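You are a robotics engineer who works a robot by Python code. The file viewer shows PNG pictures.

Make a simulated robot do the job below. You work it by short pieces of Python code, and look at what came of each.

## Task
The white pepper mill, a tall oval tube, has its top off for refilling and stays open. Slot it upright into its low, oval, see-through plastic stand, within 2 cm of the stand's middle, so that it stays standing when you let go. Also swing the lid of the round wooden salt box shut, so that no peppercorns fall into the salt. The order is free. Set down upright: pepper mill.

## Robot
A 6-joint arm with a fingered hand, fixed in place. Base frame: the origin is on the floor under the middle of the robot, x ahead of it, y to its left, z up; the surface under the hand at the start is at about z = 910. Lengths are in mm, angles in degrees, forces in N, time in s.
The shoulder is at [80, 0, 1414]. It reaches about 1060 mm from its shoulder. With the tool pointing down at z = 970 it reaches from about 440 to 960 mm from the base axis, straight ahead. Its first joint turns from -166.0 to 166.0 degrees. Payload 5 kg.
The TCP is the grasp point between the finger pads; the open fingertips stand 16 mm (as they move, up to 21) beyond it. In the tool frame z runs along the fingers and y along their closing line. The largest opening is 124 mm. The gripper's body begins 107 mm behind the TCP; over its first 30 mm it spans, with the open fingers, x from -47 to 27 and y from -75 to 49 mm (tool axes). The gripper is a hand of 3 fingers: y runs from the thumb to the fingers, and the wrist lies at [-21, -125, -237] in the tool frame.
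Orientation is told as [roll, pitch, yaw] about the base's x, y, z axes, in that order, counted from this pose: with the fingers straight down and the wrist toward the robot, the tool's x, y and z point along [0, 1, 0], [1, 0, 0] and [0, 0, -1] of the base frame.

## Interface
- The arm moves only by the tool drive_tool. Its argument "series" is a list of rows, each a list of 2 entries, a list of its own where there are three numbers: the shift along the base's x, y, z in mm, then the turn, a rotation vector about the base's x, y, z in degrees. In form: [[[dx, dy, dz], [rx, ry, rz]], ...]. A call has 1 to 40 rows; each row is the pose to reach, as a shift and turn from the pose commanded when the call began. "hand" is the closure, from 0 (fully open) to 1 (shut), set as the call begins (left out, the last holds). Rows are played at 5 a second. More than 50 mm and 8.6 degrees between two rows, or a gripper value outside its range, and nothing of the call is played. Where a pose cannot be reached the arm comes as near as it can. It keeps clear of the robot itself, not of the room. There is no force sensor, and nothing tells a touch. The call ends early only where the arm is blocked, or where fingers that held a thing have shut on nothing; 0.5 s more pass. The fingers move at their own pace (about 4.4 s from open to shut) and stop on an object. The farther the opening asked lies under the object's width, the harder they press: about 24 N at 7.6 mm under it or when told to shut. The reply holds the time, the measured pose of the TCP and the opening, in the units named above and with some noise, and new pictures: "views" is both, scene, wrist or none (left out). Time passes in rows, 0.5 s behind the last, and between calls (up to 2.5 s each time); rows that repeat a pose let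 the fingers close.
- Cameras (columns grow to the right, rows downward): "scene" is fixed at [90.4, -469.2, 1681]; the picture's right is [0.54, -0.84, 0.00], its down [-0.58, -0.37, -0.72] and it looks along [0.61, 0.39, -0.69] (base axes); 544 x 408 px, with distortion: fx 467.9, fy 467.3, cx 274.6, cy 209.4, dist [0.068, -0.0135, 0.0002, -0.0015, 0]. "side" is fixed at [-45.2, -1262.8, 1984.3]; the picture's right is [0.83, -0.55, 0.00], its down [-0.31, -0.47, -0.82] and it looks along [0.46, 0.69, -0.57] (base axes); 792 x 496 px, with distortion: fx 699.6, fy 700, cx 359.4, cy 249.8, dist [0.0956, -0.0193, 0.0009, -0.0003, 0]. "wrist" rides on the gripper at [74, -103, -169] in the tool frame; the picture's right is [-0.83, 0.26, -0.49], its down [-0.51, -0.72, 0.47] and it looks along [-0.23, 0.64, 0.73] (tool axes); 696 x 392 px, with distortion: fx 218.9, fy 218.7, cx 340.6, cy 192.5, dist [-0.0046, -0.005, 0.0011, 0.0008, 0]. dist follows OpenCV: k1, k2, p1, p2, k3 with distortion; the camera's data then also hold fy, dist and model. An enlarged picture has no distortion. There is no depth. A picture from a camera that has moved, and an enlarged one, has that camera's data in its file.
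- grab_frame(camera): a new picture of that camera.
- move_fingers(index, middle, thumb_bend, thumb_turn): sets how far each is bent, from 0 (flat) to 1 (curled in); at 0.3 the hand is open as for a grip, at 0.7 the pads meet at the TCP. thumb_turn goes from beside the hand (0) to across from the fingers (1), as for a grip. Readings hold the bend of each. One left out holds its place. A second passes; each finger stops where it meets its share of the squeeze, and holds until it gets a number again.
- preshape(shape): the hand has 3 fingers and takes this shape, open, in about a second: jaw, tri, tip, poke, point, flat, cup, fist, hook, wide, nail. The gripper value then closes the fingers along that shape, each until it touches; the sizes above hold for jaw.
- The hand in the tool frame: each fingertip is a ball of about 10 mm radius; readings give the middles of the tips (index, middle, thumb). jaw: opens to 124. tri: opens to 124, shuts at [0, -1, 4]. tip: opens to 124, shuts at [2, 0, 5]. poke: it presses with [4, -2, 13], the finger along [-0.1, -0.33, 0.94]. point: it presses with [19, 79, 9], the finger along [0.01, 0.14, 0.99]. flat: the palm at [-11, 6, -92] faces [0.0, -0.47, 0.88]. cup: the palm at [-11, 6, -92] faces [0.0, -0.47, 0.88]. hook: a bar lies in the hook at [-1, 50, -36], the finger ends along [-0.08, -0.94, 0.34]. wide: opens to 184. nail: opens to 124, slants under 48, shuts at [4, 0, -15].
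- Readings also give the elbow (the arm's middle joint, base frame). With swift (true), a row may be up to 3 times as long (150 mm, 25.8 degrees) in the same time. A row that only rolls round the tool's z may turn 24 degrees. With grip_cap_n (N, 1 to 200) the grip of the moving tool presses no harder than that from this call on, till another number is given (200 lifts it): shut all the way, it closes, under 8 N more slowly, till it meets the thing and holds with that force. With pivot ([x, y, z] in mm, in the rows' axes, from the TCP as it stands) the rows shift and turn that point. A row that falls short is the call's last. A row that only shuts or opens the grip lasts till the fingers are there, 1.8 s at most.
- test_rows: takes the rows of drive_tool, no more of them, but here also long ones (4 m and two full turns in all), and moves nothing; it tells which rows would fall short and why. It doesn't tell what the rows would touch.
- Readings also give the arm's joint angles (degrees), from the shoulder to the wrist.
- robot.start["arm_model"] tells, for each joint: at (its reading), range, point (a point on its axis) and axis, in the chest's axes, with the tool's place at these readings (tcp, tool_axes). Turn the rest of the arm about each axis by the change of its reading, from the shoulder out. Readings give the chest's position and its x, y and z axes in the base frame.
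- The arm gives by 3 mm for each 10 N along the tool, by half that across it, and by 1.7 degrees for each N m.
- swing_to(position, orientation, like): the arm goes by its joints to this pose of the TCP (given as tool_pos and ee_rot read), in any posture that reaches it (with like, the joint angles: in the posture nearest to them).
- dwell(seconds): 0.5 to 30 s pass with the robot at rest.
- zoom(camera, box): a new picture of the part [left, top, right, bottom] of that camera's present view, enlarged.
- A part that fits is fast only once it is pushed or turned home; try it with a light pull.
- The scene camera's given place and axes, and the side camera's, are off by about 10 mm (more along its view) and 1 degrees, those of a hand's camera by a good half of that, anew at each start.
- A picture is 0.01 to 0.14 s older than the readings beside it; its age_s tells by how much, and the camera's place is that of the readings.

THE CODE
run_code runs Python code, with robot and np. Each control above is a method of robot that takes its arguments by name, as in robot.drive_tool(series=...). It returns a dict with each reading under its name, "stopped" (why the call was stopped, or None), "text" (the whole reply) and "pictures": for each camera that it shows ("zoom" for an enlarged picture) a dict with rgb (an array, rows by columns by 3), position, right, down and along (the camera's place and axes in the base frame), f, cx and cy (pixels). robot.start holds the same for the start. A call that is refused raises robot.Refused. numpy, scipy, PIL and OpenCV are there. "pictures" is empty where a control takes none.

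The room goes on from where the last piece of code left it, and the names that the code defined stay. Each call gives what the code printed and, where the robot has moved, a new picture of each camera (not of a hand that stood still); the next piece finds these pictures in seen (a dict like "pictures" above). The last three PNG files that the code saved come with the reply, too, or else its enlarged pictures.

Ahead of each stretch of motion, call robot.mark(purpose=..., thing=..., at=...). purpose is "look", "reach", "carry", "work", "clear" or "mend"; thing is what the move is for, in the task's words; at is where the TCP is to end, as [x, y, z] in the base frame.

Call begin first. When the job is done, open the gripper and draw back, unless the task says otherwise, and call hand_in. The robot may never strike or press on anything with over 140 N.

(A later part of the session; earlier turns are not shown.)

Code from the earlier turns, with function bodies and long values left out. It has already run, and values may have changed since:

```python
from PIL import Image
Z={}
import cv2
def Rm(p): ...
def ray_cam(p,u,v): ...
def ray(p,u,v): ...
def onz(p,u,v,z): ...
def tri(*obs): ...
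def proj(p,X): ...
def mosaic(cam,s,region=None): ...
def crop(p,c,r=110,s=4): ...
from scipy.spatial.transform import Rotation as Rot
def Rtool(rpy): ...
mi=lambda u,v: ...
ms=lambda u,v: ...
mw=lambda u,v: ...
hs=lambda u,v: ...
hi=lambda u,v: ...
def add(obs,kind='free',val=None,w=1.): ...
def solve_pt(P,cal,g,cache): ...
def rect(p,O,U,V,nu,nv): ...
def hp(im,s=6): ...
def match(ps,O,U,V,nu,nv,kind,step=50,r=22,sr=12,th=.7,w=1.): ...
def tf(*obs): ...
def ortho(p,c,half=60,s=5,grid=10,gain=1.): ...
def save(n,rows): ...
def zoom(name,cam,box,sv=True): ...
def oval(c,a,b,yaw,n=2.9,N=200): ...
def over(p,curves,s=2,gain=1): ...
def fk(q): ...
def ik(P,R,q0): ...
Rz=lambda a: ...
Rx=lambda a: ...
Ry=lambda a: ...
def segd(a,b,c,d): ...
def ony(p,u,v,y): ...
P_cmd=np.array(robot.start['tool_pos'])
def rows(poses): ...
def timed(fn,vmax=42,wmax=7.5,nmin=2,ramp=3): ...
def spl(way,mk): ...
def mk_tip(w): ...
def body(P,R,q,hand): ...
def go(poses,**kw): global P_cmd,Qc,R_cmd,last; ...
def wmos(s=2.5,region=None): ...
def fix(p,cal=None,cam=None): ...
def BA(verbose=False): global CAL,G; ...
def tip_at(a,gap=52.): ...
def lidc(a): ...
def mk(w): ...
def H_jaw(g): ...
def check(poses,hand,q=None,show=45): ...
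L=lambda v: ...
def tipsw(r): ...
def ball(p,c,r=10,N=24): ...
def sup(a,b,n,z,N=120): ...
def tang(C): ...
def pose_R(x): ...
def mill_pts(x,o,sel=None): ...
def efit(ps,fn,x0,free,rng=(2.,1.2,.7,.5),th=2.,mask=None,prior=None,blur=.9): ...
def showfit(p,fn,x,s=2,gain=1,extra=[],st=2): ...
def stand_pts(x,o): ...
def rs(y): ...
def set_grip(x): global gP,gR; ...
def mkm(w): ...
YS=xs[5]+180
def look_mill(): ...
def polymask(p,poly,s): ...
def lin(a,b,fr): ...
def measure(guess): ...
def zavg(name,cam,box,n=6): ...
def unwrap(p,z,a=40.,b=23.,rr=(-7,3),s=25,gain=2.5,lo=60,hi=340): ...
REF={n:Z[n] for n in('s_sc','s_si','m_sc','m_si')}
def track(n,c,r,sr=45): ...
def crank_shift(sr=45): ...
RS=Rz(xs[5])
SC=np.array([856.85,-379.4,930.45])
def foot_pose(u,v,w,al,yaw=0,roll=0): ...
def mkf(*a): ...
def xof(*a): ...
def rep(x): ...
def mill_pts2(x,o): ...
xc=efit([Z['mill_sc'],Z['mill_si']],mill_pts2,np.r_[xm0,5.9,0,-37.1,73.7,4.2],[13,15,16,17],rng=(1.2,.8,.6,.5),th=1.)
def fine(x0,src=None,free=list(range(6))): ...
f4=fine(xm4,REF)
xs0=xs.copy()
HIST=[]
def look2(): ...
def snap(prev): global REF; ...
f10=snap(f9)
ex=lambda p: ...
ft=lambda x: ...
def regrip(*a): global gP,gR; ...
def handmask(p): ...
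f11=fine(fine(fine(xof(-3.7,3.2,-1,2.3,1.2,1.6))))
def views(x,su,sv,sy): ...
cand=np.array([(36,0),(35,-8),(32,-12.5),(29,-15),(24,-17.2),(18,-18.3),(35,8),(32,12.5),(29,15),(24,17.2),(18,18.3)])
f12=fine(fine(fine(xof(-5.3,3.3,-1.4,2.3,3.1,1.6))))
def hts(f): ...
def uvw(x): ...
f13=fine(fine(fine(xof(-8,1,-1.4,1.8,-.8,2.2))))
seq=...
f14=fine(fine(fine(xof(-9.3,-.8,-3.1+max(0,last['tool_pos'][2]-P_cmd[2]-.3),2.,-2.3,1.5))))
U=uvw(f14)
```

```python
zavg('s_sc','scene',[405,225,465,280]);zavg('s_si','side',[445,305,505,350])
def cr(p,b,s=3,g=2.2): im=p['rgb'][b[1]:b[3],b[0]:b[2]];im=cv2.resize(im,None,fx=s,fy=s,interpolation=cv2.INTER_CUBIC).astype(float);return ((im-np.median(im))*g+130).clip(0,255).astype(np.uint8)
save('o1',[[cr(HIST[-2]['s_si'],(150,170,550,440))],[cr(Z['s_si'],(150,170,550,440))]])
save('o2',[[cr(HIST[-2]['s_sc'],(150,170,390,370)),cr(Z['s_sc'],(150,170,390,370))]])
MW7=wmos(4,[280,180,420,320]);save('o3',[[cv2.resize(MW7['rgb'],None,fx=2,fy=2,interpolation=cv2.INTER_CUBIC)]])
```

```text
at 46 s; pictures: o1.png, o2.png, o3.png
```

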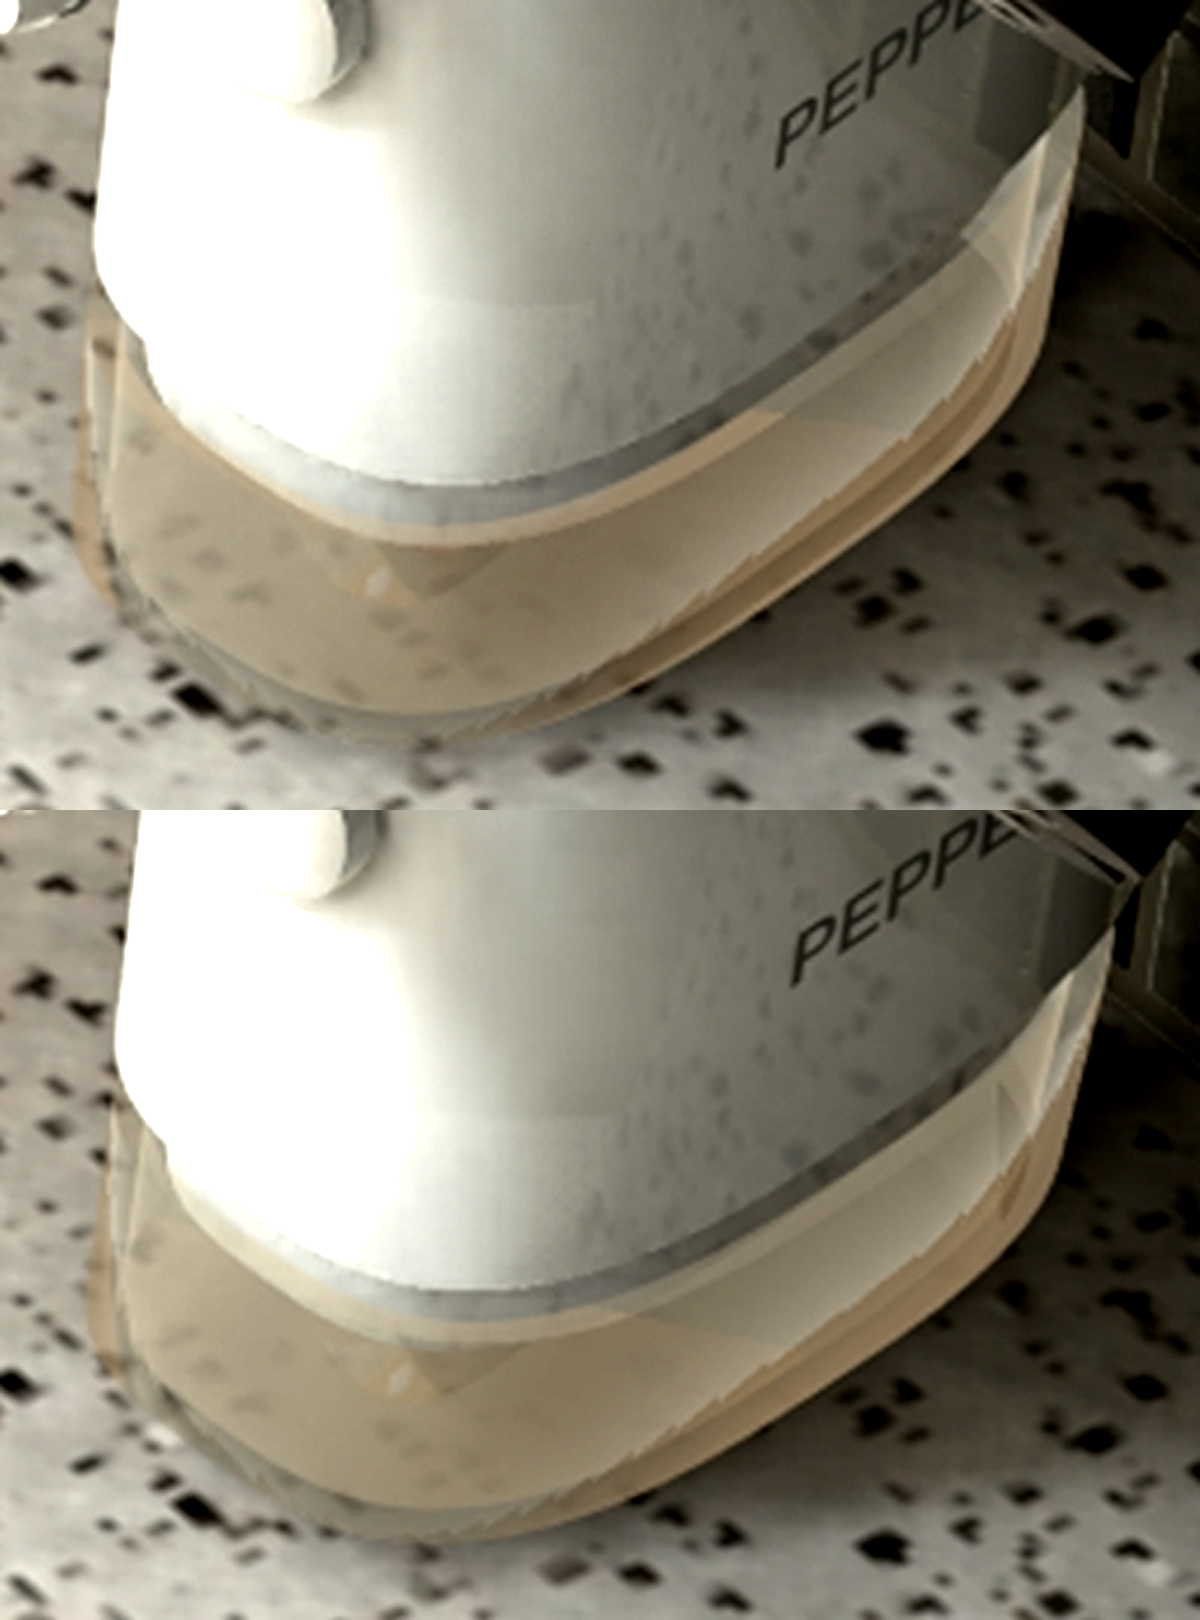

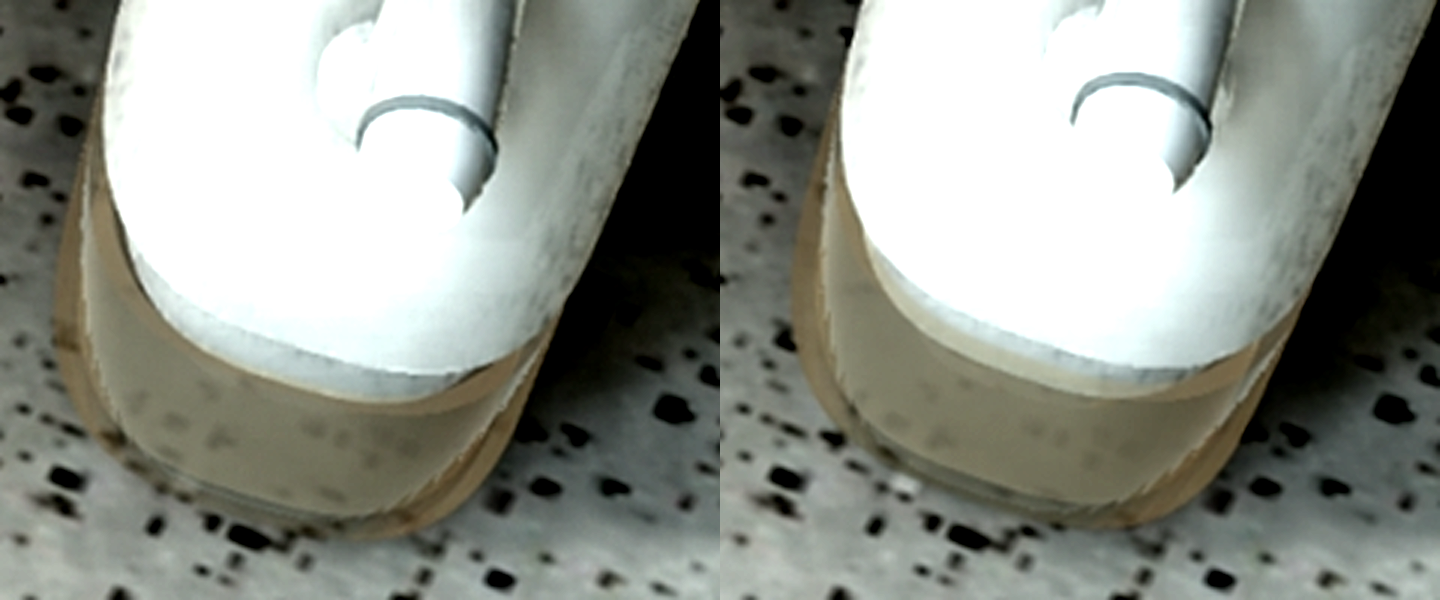

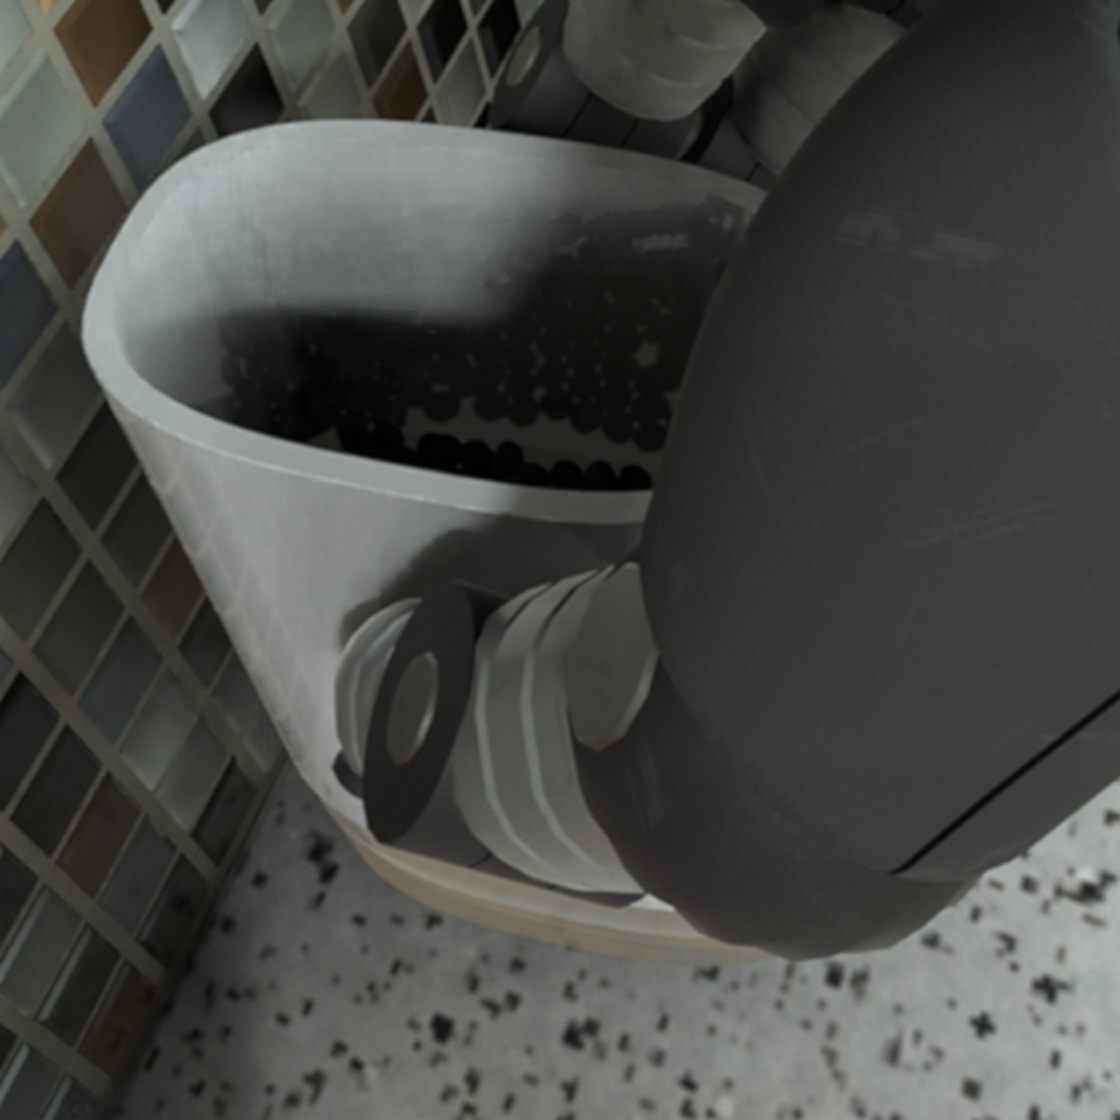

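```python
def stand2(x,o):
    a,b,n,w,h,rf=x[6:12];R=pose_R(x);oc=R.T@(o-x[:3]);d=oc/np.linalg.norm(oc)
    C0=sup(a,b,n,0,240);t=tang(C0);N=np.c_[t[:,1],-t[:,0],np.zeros(240)];f=N@d
    ph=np.arctan2(f,d[2]);B=C0-rf*N+[0,0,-h+rf]+rf*(np.cos(ph)[:,None]*N-np.sin(ph)[:,None]*[0,0,1])
    X=np.vstack([C0,C0-w*N,B]);return X@R.T+x[:3],np.vstack([t,t,t])@R.T,np.r_[f>.2,f>.3,f>.02]
def fs(src,x0,free):
    x=efit([src['s_sc'],src['s_si']],stand2,x0,free,rng=(.7,.6,.5,.4,.4),th=.5,blur=1.2)
    t=RS.T@np.r_[x[3:5],0];print('  stand uvw',(RS.T@(x[:3]-SC)).round(2),'al',round(-t[1],2),'roll',round(t[0],2),'yaw',round(x[5]-xs0[5],2));return x
def sx(u,v,w,al,roll,yaw,sh): return np.r_[SC+RS@[u,v,w],(RS@[roll,-al,0])[:2],xs0[5]+yaw,sh]
sh=[39.75,22.85,2.95,2.,20.,2.5]
s13=fs(HIST[-2],sx(-8.9,1.55,.28,0,0,-1.85,sh),[0,1,2,5,10,11]);sh=s13[6:]
def rel(f,s):
    Fw=np.c_[-np.vstack([[0,0],cand]),np.full(len(cand)+1,-108.9)]@pose_R(f).T+f[:3];Fl=(Fw-s[:3])@pose_R(s);e=Rot.from_matrix(pose_R(s).T@pose_R(f)@Rz(180)).as_rotvec(degrees=True)
    print('  rel',Fl[0].round(2),'roll,-al,yaw',e.round(2),'\n  hts',Fl[1:,2].round(2))
for i,f,g in((0,f10,(-4.1,2.65,.28,0,0,-.85)),(1,f11,(-4.3,1.05,.28,0,0,.65)),(2,f12,(-7.1,2.05,.28,0,0,1.15)),(3,f13,(-8.9,1.55,.28,0,0,-1.85)),(4,f14,(-8.2,-.3,1.2,-.7,2.2,-4.3)),(4,f14,(-8.0,-.3,1.2,-1.2,1.2,-4.3))):
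    s=fs(HIST[i],sx(*g,sh),list(range(6)));s=fs(HIST[i],s,list(range(6)));rel(f,s)
save('o1',[[showfit(Z['s_si'],stand2,s,2,2)]]);save('o2',[[showfit(Z['s_sc'],stand2,s,2.5,2)]])
```

```text
[ 847.49 -379.78  931.13    0.      0.      9.53   39.75   22.85    2.95    2.     24.51    9.43] n [112, 280] med 0.064
  stand uvw [-9.25  1.49  0.68] al -0.0 roll 0.0 yaw -1.98
[ 851.88 -378.07  931.24   -0.18   -0.05    9.72   39.75   22.85    2.95    2.     24.51    9.43] n [145, 287] med 0.068
  stand uvw [-4.61  2.29  0.79] al 0.01 roll -0.19 yaw -1.79
[ 851.88 -378.08  931.26   -0.17   -0.07    9.69   39.75   22.85    2.95    2.     24.51    9.43] n [144, 287] med 0.068
  stand uvw [-4.61  2.28  0.81] al 0.04 roll -0.18 yaw -1.82
  rel [ 1.07  0.52 -2.78] roll,-al,yaw [ 1.9  -4.65  1.32] 
  hts [ 0.15 -0.19 -0.58 -0.9  -1.38 -1.91  0.33  0.23  0.06 -0.27 -0.72]
[ 852.28 -379.38  931.28   -0.17   -0.4    11.91   39.75   22.85    2.95    2.     24.51    9.43] n [155, 291] med 0.062
  stand uvw [-4.48  0.93  0.83] al 0.36 roll -0.24 yaw 0.4
[ 852.27 -379.38  931.28   -0.17   -0.39   11.92   39.75   22.85    2.95    2.     24.51    9.43] n [155, 291] med 0.056
  stand uvw [-4.48  0.93  0.83] al 0.35 roll -0.24 yaw 0.41
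  rel [ 0.82  0.23 -1.6 ] roll,-al,yaw [ 0.39 -1.29  2.71] 
  hts [-0.78 -0.86 -0.95 -1.04 -1.16 -1.3  -0.75 -0.79 -0.85 -0.94 -1.07]
[ 849.26 -379.26  931.34   -0.43   -0.37   11.85   39.75   22.85    2.95    2.     24.51    9.43] n [171, 289] med 0.069
  stand uvw [-7.41  1.65  0.89] al 0.27 roll -0.49 yaw 0.34
[ 849.25 -379.26  931.33   -0.44   -0.33   11.87   39.75   22.85    2.95    2.     24.51    9.43] n [170, 290] med 0.071
  stand uvw [-7.42  1.66  0.88] al 0.24 roll -0.5 yaw 0.36
  rel [ 0.76  0.81 -1.67] roll,-al,yaw [ 1.32 -1.31  3.72] 
  hts [-0.82 -1.02 -1.19 -1.32 -1.49 -1.65 -0.66 -0.63 -0.65 -0.72 -0.83]
[ 847.48 -379.75  931.07   -0.01    0.18    9.64   39.75   22.85    2.95    2.     24.51    9.43] n [110, 284] med 0.046
  stand uvw [-9.26  1.53  0.62] al -0.18 roll 0.02 yaw -1.87
[ 847.46 -379.76  931.09   -0.      0.17    9.62   39.75   22.85    2.95    2.     24.51    9.43] n [110, 284] med 0.053
  stand uvw [-9.27  1.52  0.64] al -0.16 roll 0.03 yaw -1.89
  rel [ 0.81  0.31 -1.94] roll,-al,yaw [ 1.88 -2.74  0.76] 
  hts [-0.21 -0.52 -0.81 -1.04 -1.35 -1.67 -0.   -0.   -0.06 -0.23 -0.49]
[ 848.39 -381.76  932.82    2.05    1.72    8.25   39.75   22.85    2.95    2.     24.51    9.43] n [145, 277] med 0.069
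  stand uvw [-8.76 -0.63  2.37] al -1.27 roll 2.35 yaw -3.26
[ 848.42 -381.77  932.84    2.07    1.63    8.18   39.75   22.85    2.95    2.     24.51    9.43] n [145, 277] med 0.076
  stand uvw [-8.73 -0.64  2.39] al -1.18 roll 2.35 yaw -3.33
  rel [ 0.87  0.23 -3.23] roll,-al,yaw [-0.18 -3.4  -0.39] 
  hts [-1.1  -1.13 -1.3  -1.47 -1.76 -2.11 -1.18 -1.37 -1.56 -1.86 -2.22]
[ 848.46 -381.77  932.85    2.09    1.57    8.16   39.75   22.85    2.95    2.     24.51    9.43] n [146, 278] med 0.072
  stand uvw [-8.7  -0.65  2.4 ] al -1.12 roll 2.36 yaw -3.35
[ 848.4  -381.77  932.84    2.07    1.66    8.21   39.75   22.85    2.95    2.     24.51    9.43] n [145, 277] med 0.078
  stand uvw [-8.75 -0.64  2.39] al -1.21 roll 2.36 yaw -3.3
  rel [ 0.89  0.23 -3.23] roll,-al,yaw [-0.18 -3.42 -0.42] 
  hts [-1.08 -1.12 -1.28 -1.46 -1.75 -2.1  -1.17 -1.36 -1.54 -1.85 -2.21]
at 46 s; pictures: o1.png, o2.png
```

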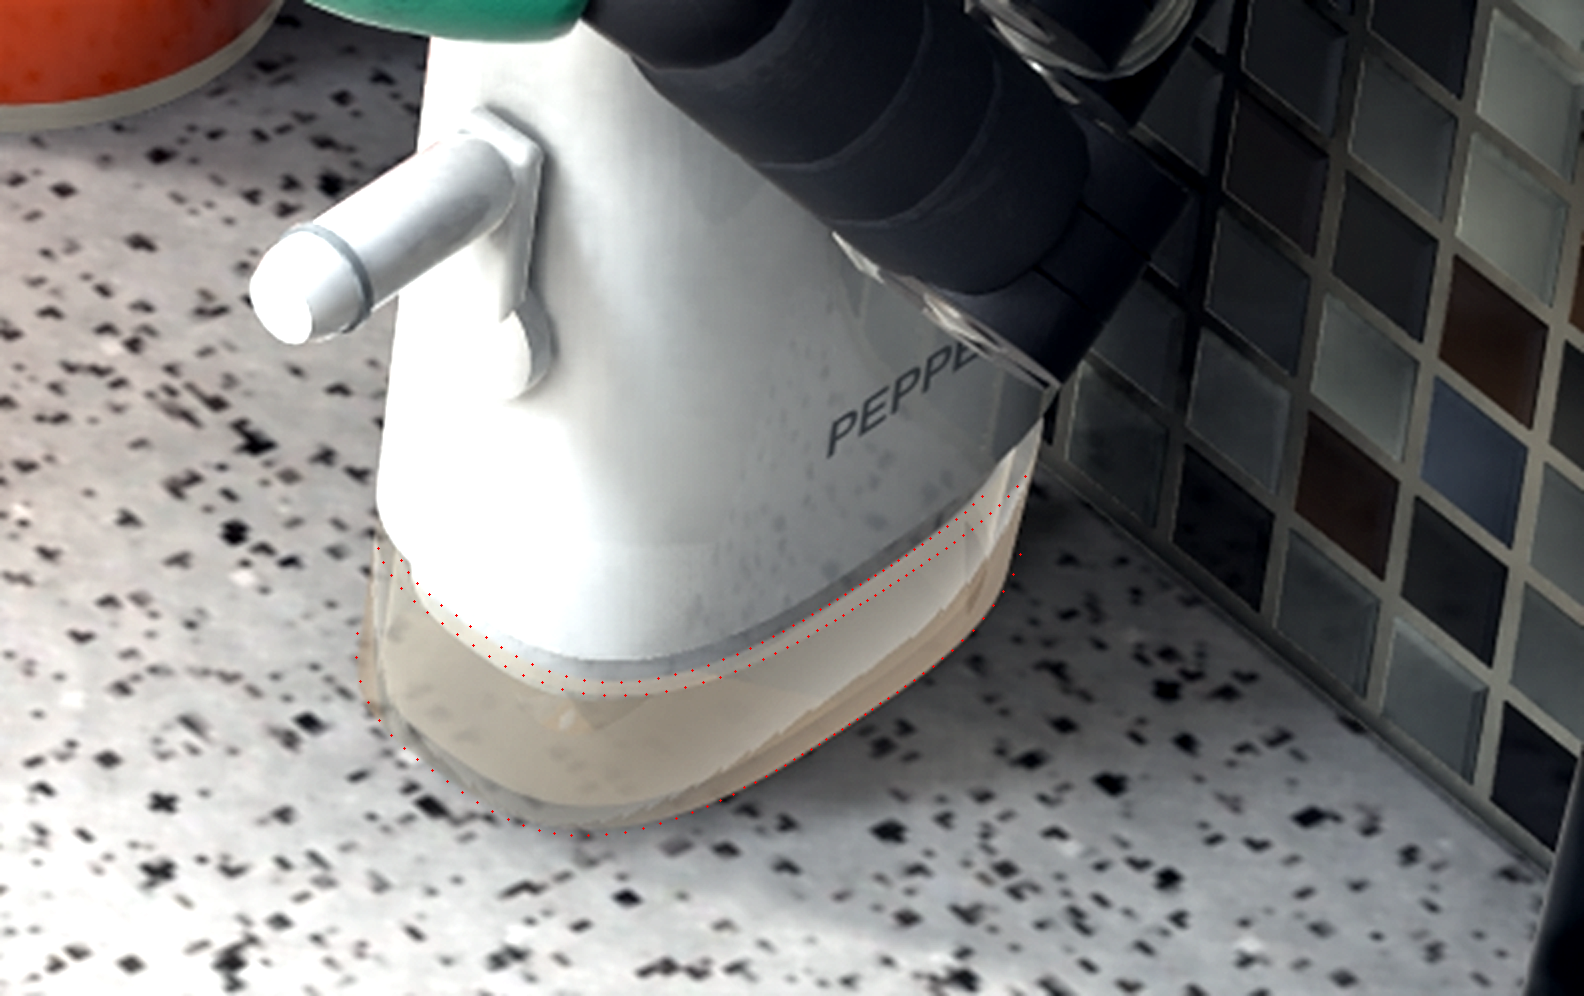

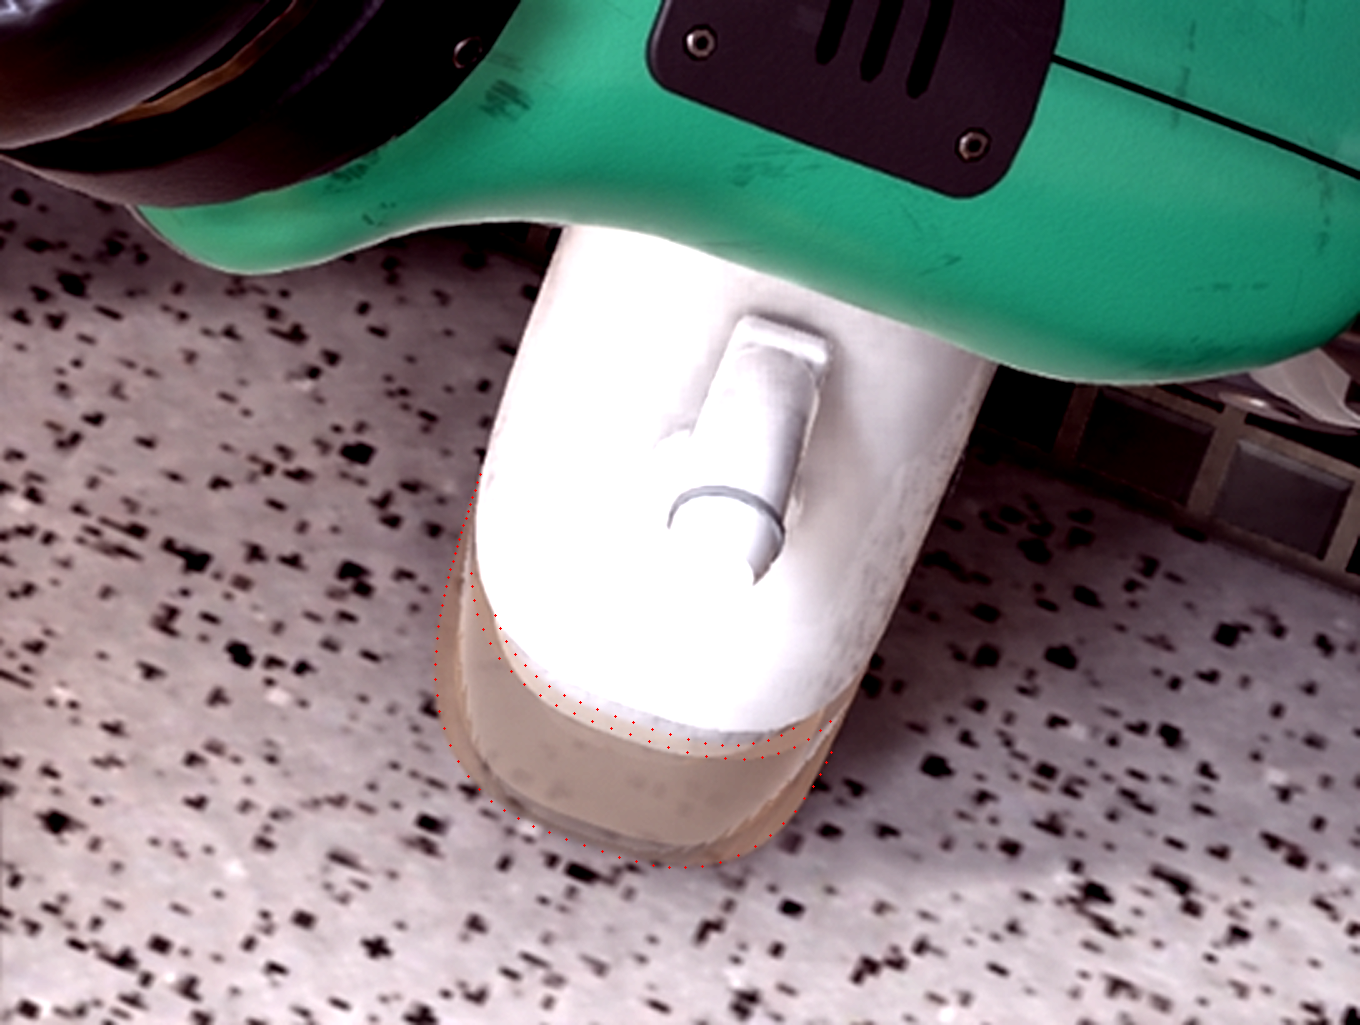

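```python
regrip(-7.92,-.33,-3.0,2.2,-3.78,1.97)
seq=[(-7.95,-.33,-4.,2.0,-3.78,1.95),(-8.,-.3,-5.2,1.7,-3.78,1.9),(-8.,-.2,-6.4,1.4,-3.78,1.8),(-8.,-.1,-7.4,1.1,-3.78,1.7),(-8.,0,-8.,1.,-3.78,1.6)]
go([mkf(*a) for a in seq])
look2();f15=fine(fine(fine(xof(-8,-.2,-8+max(0,last['tool_pos'][2]-P_cmd[2]-.3),1.4,-3.6,1.4))))
hts(f15)
U=uvw(f15);print(U);views(f15,U[0]-.3,U[1],f15[5]-YS)
```

```text
clock: 47.0
tool_pos: [843.0, -391.3, 1011.3]
ee_rot: [39.7, 1.0, -80.7]
finger_gap: 38.7
shape: jaw
bend: [0.59, 0.59, 0.57, 1.0]
fingertips: [[8.9, 28.0, 4.8], [-14.7, 27.4, 5.2], [0.9, -33.1, 2.8]]
joint angles: [27.3, 38.0, 0.0, 69.2, -11.7, -57.1, 69.4]
elbow: [335.2, -133.5, 1107.8]
joints allow a turn about the tool's z of: [70.0, -110.0]
chest position: [0.5, -0.4, 1413.5]
chest axes: [[1.0, 0.0, 0.0004], [0.0, 1.0, -0.0002], [-0.0004, 0.0002, 1.0]]
stopped None err [ 0.3 -1.5  6.3] [-0.13 -0.51  0.28]
[ 846.84 -385.74 1038.36    1.99   -1.96  187.52   40.38   23.42    2.91    3.12   98.73    4.13   10.2     4.87    0.    -37.37   74.39    4.13] n [110, 216, 114, 156] med 0.096
uvw [-6.66 -1.24 -0.86] al 2.32 roll 1.56 yaw -3.99
[ 846.83 -385.74 1038.36    2.     -1.97  187.52   40.38   23.42    2.91    3.12   98.73    4.13   10.2     4.87    0.    -37.37   74.39    4.13] n [110, 216, 114, 156] med 0.095
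uvw [-6.66 -1.24 -0.86] al 2.33 roll 1.56 yaw -3.99
[ 846.83 -385.74 1038.36    2.     -1.97  187.53   40.38   23.42    2.91    3.12   98.73    4.13   10.2     4.87    0.    -37.37   74.39    4.13] n [111, 216, 115, 156] med 0.095
uvw [-6.67 -1.24 -0.86] al 2.33 roll 1.56 yaw -3.98
[ 0.53  0.25  0.   -0.19 -0.45 -0.71  0.73  0.75  0.71  0.59  0.39]
[-6.66663783 -1.24399938 -0.8566485 ]
at 47 s; pictures: scene, wrist, side, o1.png, o2.png, o3.png
```

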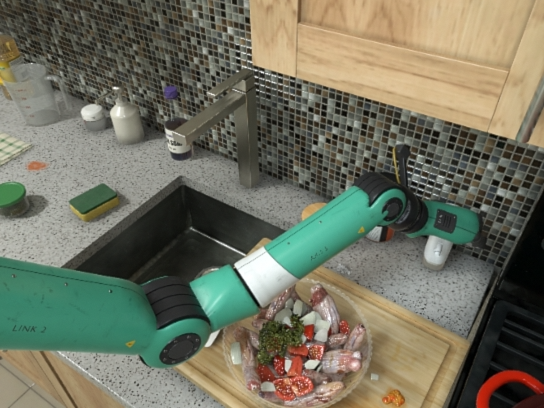

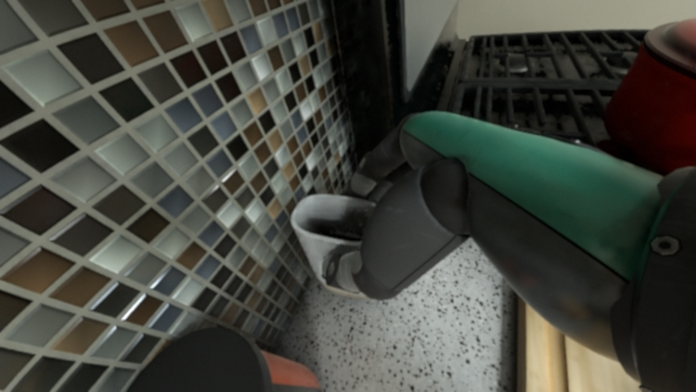

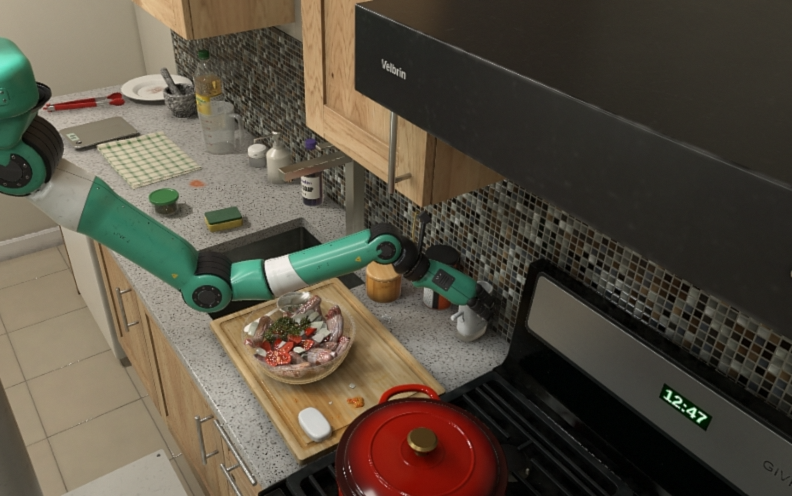

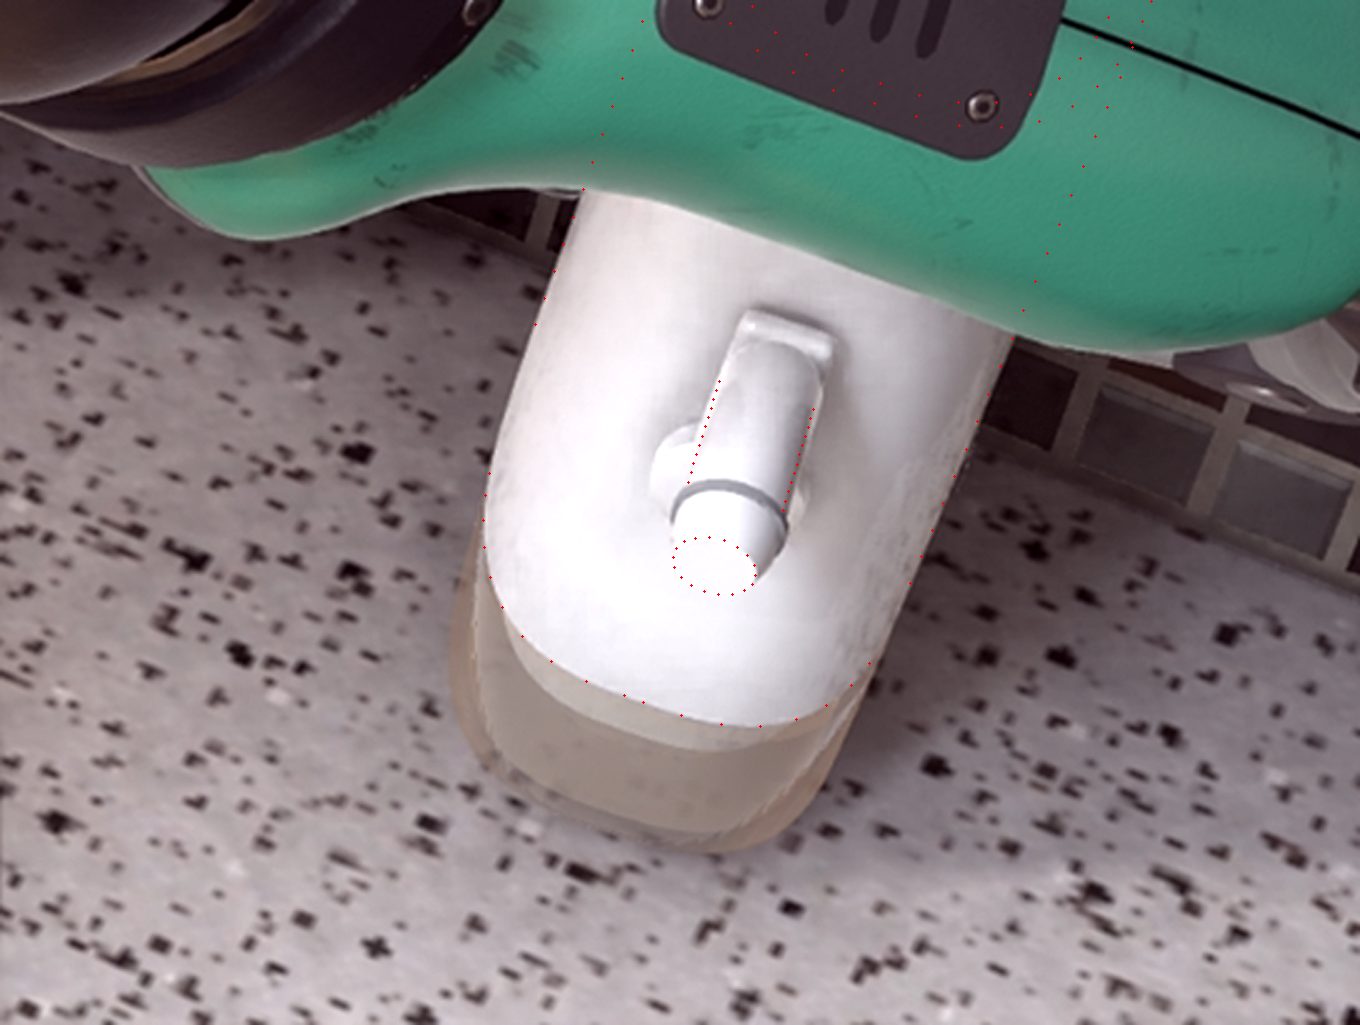

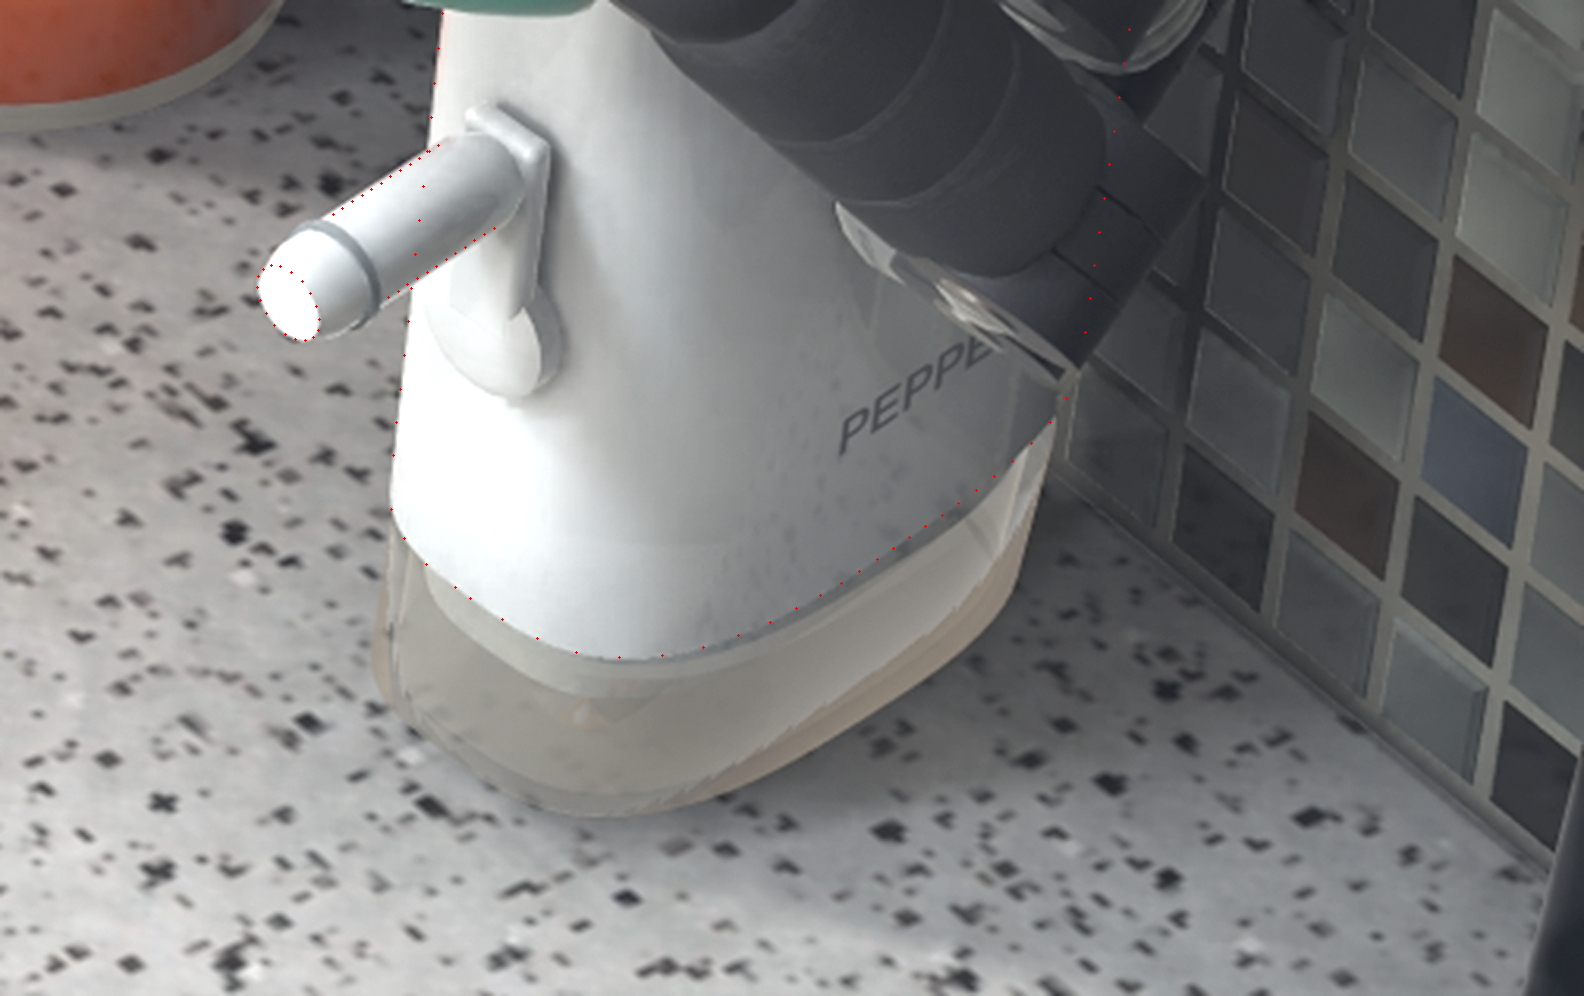

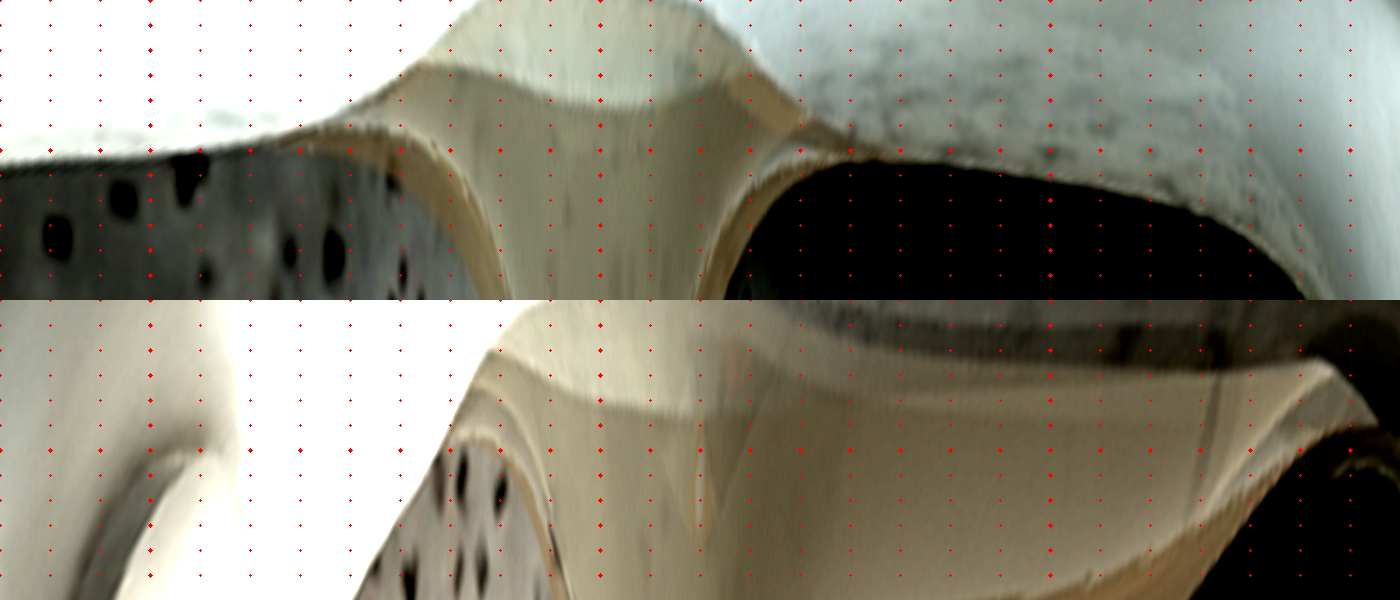

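```python
for g in((-7.3,-1.4,3.2,-3,2.,-3.8),(-7.3,-1.4,3.8,-3.8,2.3,-3.8)):
    s15=fs(HIST[-1],sx(*g,sh),list(range(6)));s15=fs(HIST[-1],s15,list(range(6)));s15=fs(HIST[-1],s15,list(range(6)));rel(f15,s15)
save('o1',[[showfit(Z['s_si'],stand2,s15,2,2)]]);save('o2',[[cr(Z['s_si'],(150,170,550,440))]])
s4=fs(REF,sx(-.3,0,.7,0,0,0,sh),list(range(6)));s4=fs(REF,s4,list(range(6)));rel(f4,s4)
```

```text
[ 849.23 -382.61  933.82    1.45    4.03    8.5    39.75   22.85    2.95    2.     24.51    9.43] n [157, 265] med 0.066
  stand uvw [-8.1  -1.62  3.37] al -3.66 roll 2.22 yaw -3.01
[ 849.23 -382.61  933.83    1.47    4.02    8.48   39.75   22.85    2.95    2.     24.51    9.43] n [157, 266] med 0.066
  stand uvw [-8.1  -1.62  3.38] al -3.65 roll 2.24 yaw -3.03
[ 849.22 -382.61  933.82    1.46    4.05    8.5    39.75   22.85    2.95    2.     24.51    9.43] n [158, 266] med 0.068
  stand uvw [-8.12 -1.62  3.37] al -3.67 roll 2.24 yaw -3.01
  rel [ 1.71  0.3  -4.14] roll,-al,yaw [-0.31 -6.03 -0.87] 
  hts [-0.35 -0.42 -0.72 -1.02 -1.54 -2.16 -0.5  -0.83 -1.16 -1.69 -2.33]
[ 849.53 -381.72  932.62    0.8     7.78   10.81   39.75   22.85    2.95    2.     24.51    9.43] n [117, 251] med 0.105
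  stand uvw [-7.64 -0.82  2.17] al -7.46 roll 2.34 yaw -0.7
[ 848.86 -381.8   932.64    0.68    8.66   11.15   39.75   22.85    2.95    2.     24.51    9.43] n [132, 237] med 0.092
  stand uvw [-8.31 -0.75  2.19] al -8.35 roll 2.4 yaw -0.36
[ 849.17 -381.71  932.57    0.78    8.32   11.07   39.75   22.85    2.95    2.     24.51    9.43] n [126, 242] med 0.1
  stand uvw [-7.99 -0.74  2.12] al -7.99 roll 2.42 yaw -0.44
  rel [ 1.73 -0.62 -2.74] roll,-al,yaw [ -0.46 -10.35  -3.38] 
  hts [3.73 3.57 3.04 2.51 1.62 0.54 3.53 2.98 2.43 1.52 0.44]
[ 856.84 -379.64  931.27    0.07   -0.46   10.88   39.75   22.85    2.95    2.     24.51    9.43] n [177, 295] med 0.069
  stand uvw [-0.06 -0.23  0.82] al 0.46 roll -0.02 yaw -0.63
[ 856.83 -379.62  931.25    0.07   -0.41   10.9    39.75   22.85    2.95    2.     24.51    9.43] n [176, 297] med 0.061
  stand uvw [-0.07 -0.22  0.8 ] al 0.41 roll -0.01 yaw -0.61
  rel [ 0.47 -0.06 -0.72] roll,-al,yaw [0.44 0.72 0.23] 
  hts [-1.17 -1.22 -1.22 -1.2  -1.15 -1.09 -1.1  -1.03 -0.97 -0.89 -0.81]
at 47 s; pictures: o1.png, o2.png
```

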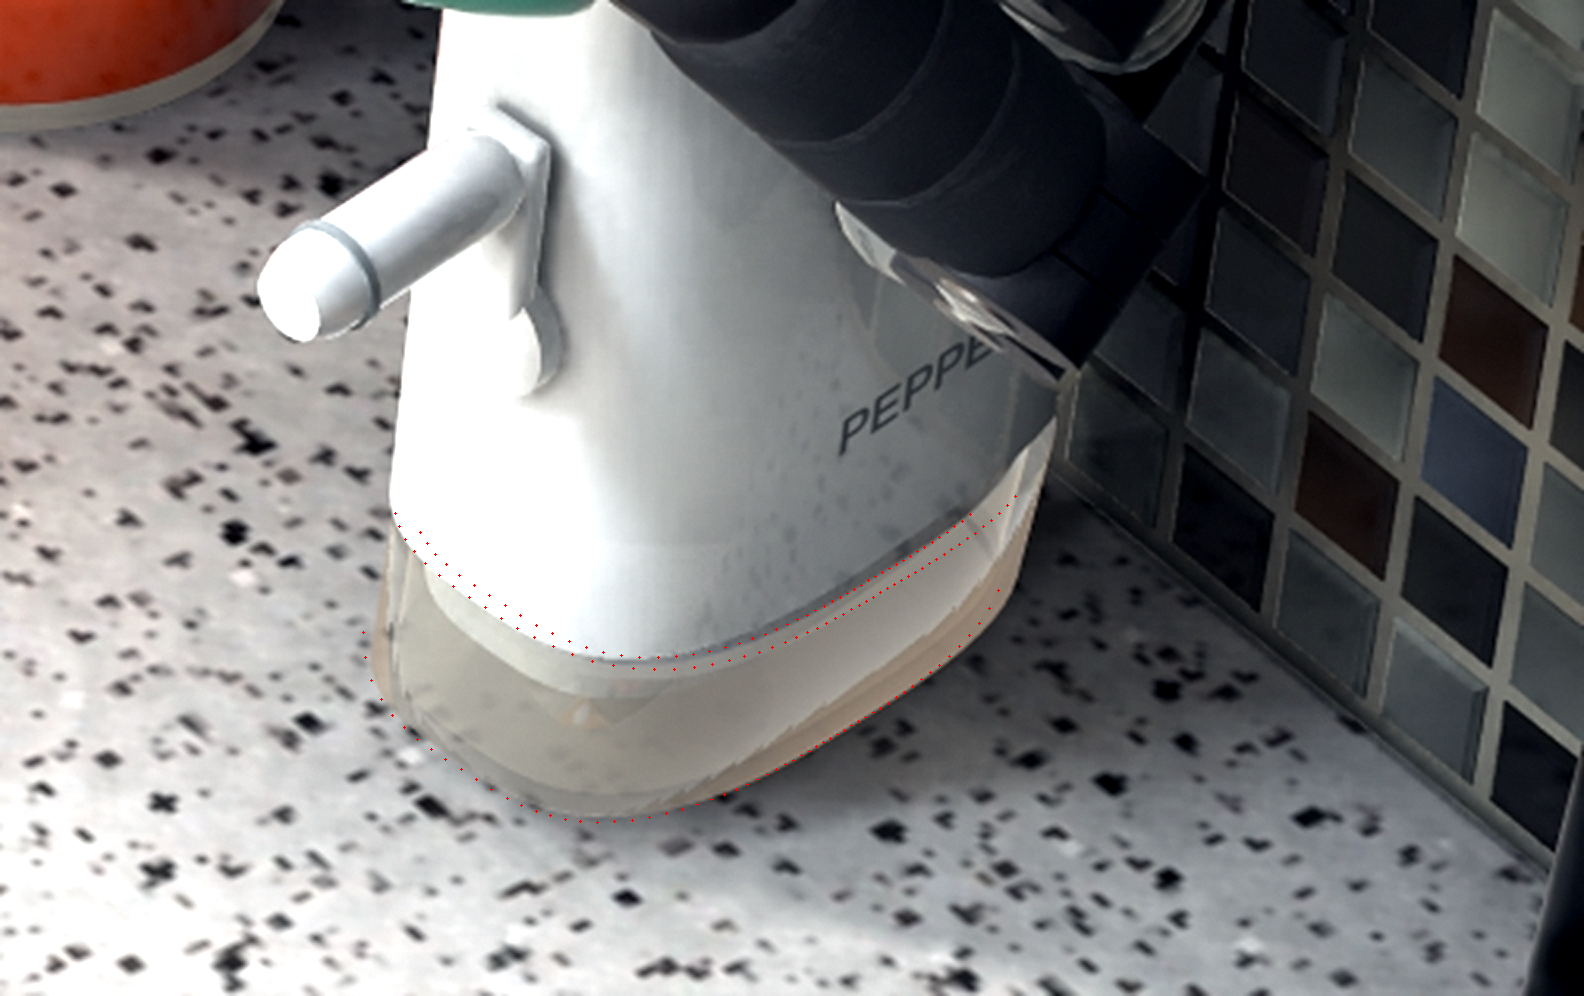

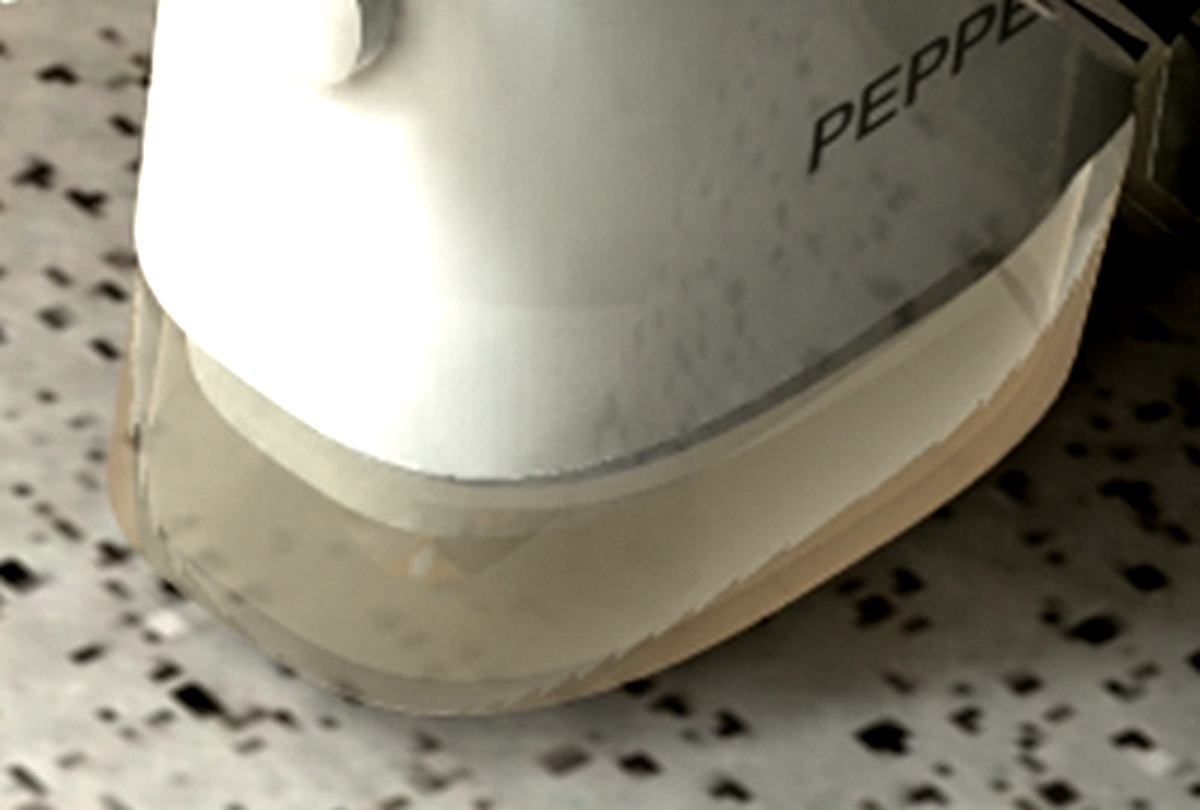

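```python
import glob,os
fl=sorted(glob.glob('*_zoom.png'),key=lambda s:int(s.split('_')[0]));print(len(fl),fl[:3],fl[-3:])
im=Image.open(fl[-1]);print(im.info)
```

```text
0 [] []
Traceback (most recent call last):
  File "code56", line 3, in <module>
    im=Image.open(fl[-1]);print(im.info)
                  ~~^^^^
IndexError: list index out of range
at 47 s; pictures: none, as the robot has not moved
```

```python
regrip(-6.67,-1.24,-7.0,2.33,-3.98,1.56)
seq=[(-6.9,-1.2,-4.8,2.33,-3.98,1.56),(-7.4,-1.1,-2.2,2.2,-3.9,1.6),(-8.,-.9,.2,1.7,-3.7,1.9),(-8.6,-.6,1.9,1.,-3.4,2.5),(-9.,-.1,2.7,.4,-3.2,3.1),(-9.1,.2,2.8,.2,-3.1,3.4)]
robot.mark(purpose='mend',thing='pepper mill',at=L(mkf(*seq[-1])[0]))
go([mkf(*a) for a in seq])
look2()
def best(g):
    x=xc.copy();x[:6]=xof(*g);ps=[Z[n] for n in('m_sc','m_si','s_sc','s_si')];mk2=[handmask(p) for p in ps]
    x=efit(ps,mill_pts2,x,list(range(6)),rng=(3,3,2.5,2),mask=mk2,th=2.,blur=1.3);return fine(fine(x))
f16=best(seq[-1])
s16=fs(HIST[-1],sx(-9.4,-.8,.75,0,0,-3,sh),[0,1,5]);s16=fs(HIST[-1],s16,[0,1,5]);s16=fs(HIST[-1],s16,list(range(6)));rel(f16,s16)
U=RS.T@(s16[:3]-SC);views(f16,U[0]+.45,U[1]+.2,s16[5]-xs0[5])
```

```text
clock: 48.7
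tool_pos: [844.6, -392.5, 1015.5]
ee_rot: [37.2, 3.1, -80.2]
finger_gap: 38.6
shape: jaw
bend: [0.59, 0.59, 0.57, 1.0]
fingertips: [[7.8, 27.3, 5.3], [-15.3, 26.9, 4.3], [0.0, -33.0, 2.6]]
joint angles: [27.5, 40.4, 0.0, 67.5, -10.5, -60.9, 67.6]
elbow: [347.3, -138.0, 1122.8]
joints allow a turn about the tool's z of: [60.0, -100.0]
chest position: [1.1, -0.7, 1413.5]
chest axes: [[1.0, 0.0, -0.0001], [0.0, 1.0, 0.0001], [0.0001, -0.0001, 1.0]]
stopped None err [ 1.  -1.4  0.7] [ 0.01 -0.06 -0.06]
[ 850.72 -386.32 1040.51    1.59    5.24  189.13   40.38   23.42    2.91    3.12   98.73    4.13   10.2     4.87    0.    -37.37   74.39    4.13] n [146, 206, 154, 161] med 0.145
[ 850.69 -386.4  1040.53    1.66    5.23  189.21   40.38   23.42    2.91    3.12   98.73    4.13   10.2     4.87    0.    -37.37   74.39    4.13] n [115, 211, 139, 160] med 0.098
uvw [-16.54  -0.57   1.68] al -4.79 roll 2.67 yaw -2.3
[ 850.68 -386.41 1040.54    1.66    5.23  189.21   40.38   23.42    2.91    3.12   98.73    4.13   10.2     4.87    0.    -37.37   74.39    4.13] n [115, 211, 139, 160] med 0.098
uvw [-16.54  -0.57   1.69] al -4.79 roll 2.67 yaw -2.3
[ 846.96 -382.75  931.2     0.      0.      9.28   39.75   22.85    2.95    2.     24.51    9.43] n [126, 271] med 0.07
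  stand uvw [-10.36  -1.31   0.75] al -0.0 roll 0.0 yaw -2.23
[ 846.96 -382.75  931.2     0.      0.      9.29   39.75   22.85    2.95    2.     24.51    9.43] n [125, 273] med 0.061
  stand uvw [-10.36  -1.3    0.75] al -0.0 roll 0.0 yaw -2.22
[ 847.06 -382.68  931.12    0.07   -0.06    9.29   39.75   22.85    2.95    2.     24.51    9.43] n [126, 271] med 0.067
  stand uvw [-10.25  -1.26   0.67] al 0.07 roll 0.06 yaw -2.23
  rel [-6.31  0.44  1.02] roll,-al,yaw [ 2.42  4.96 -0.08] 
  hts [-2.09 -2.34 -2.27 -2.12 -1.78 -1.31 -1.67 -1.22 -0.86 -0.33  0.23]
at 49 s; pictures: scene, wrist, side, o1.png, o2.png, o3.png
```

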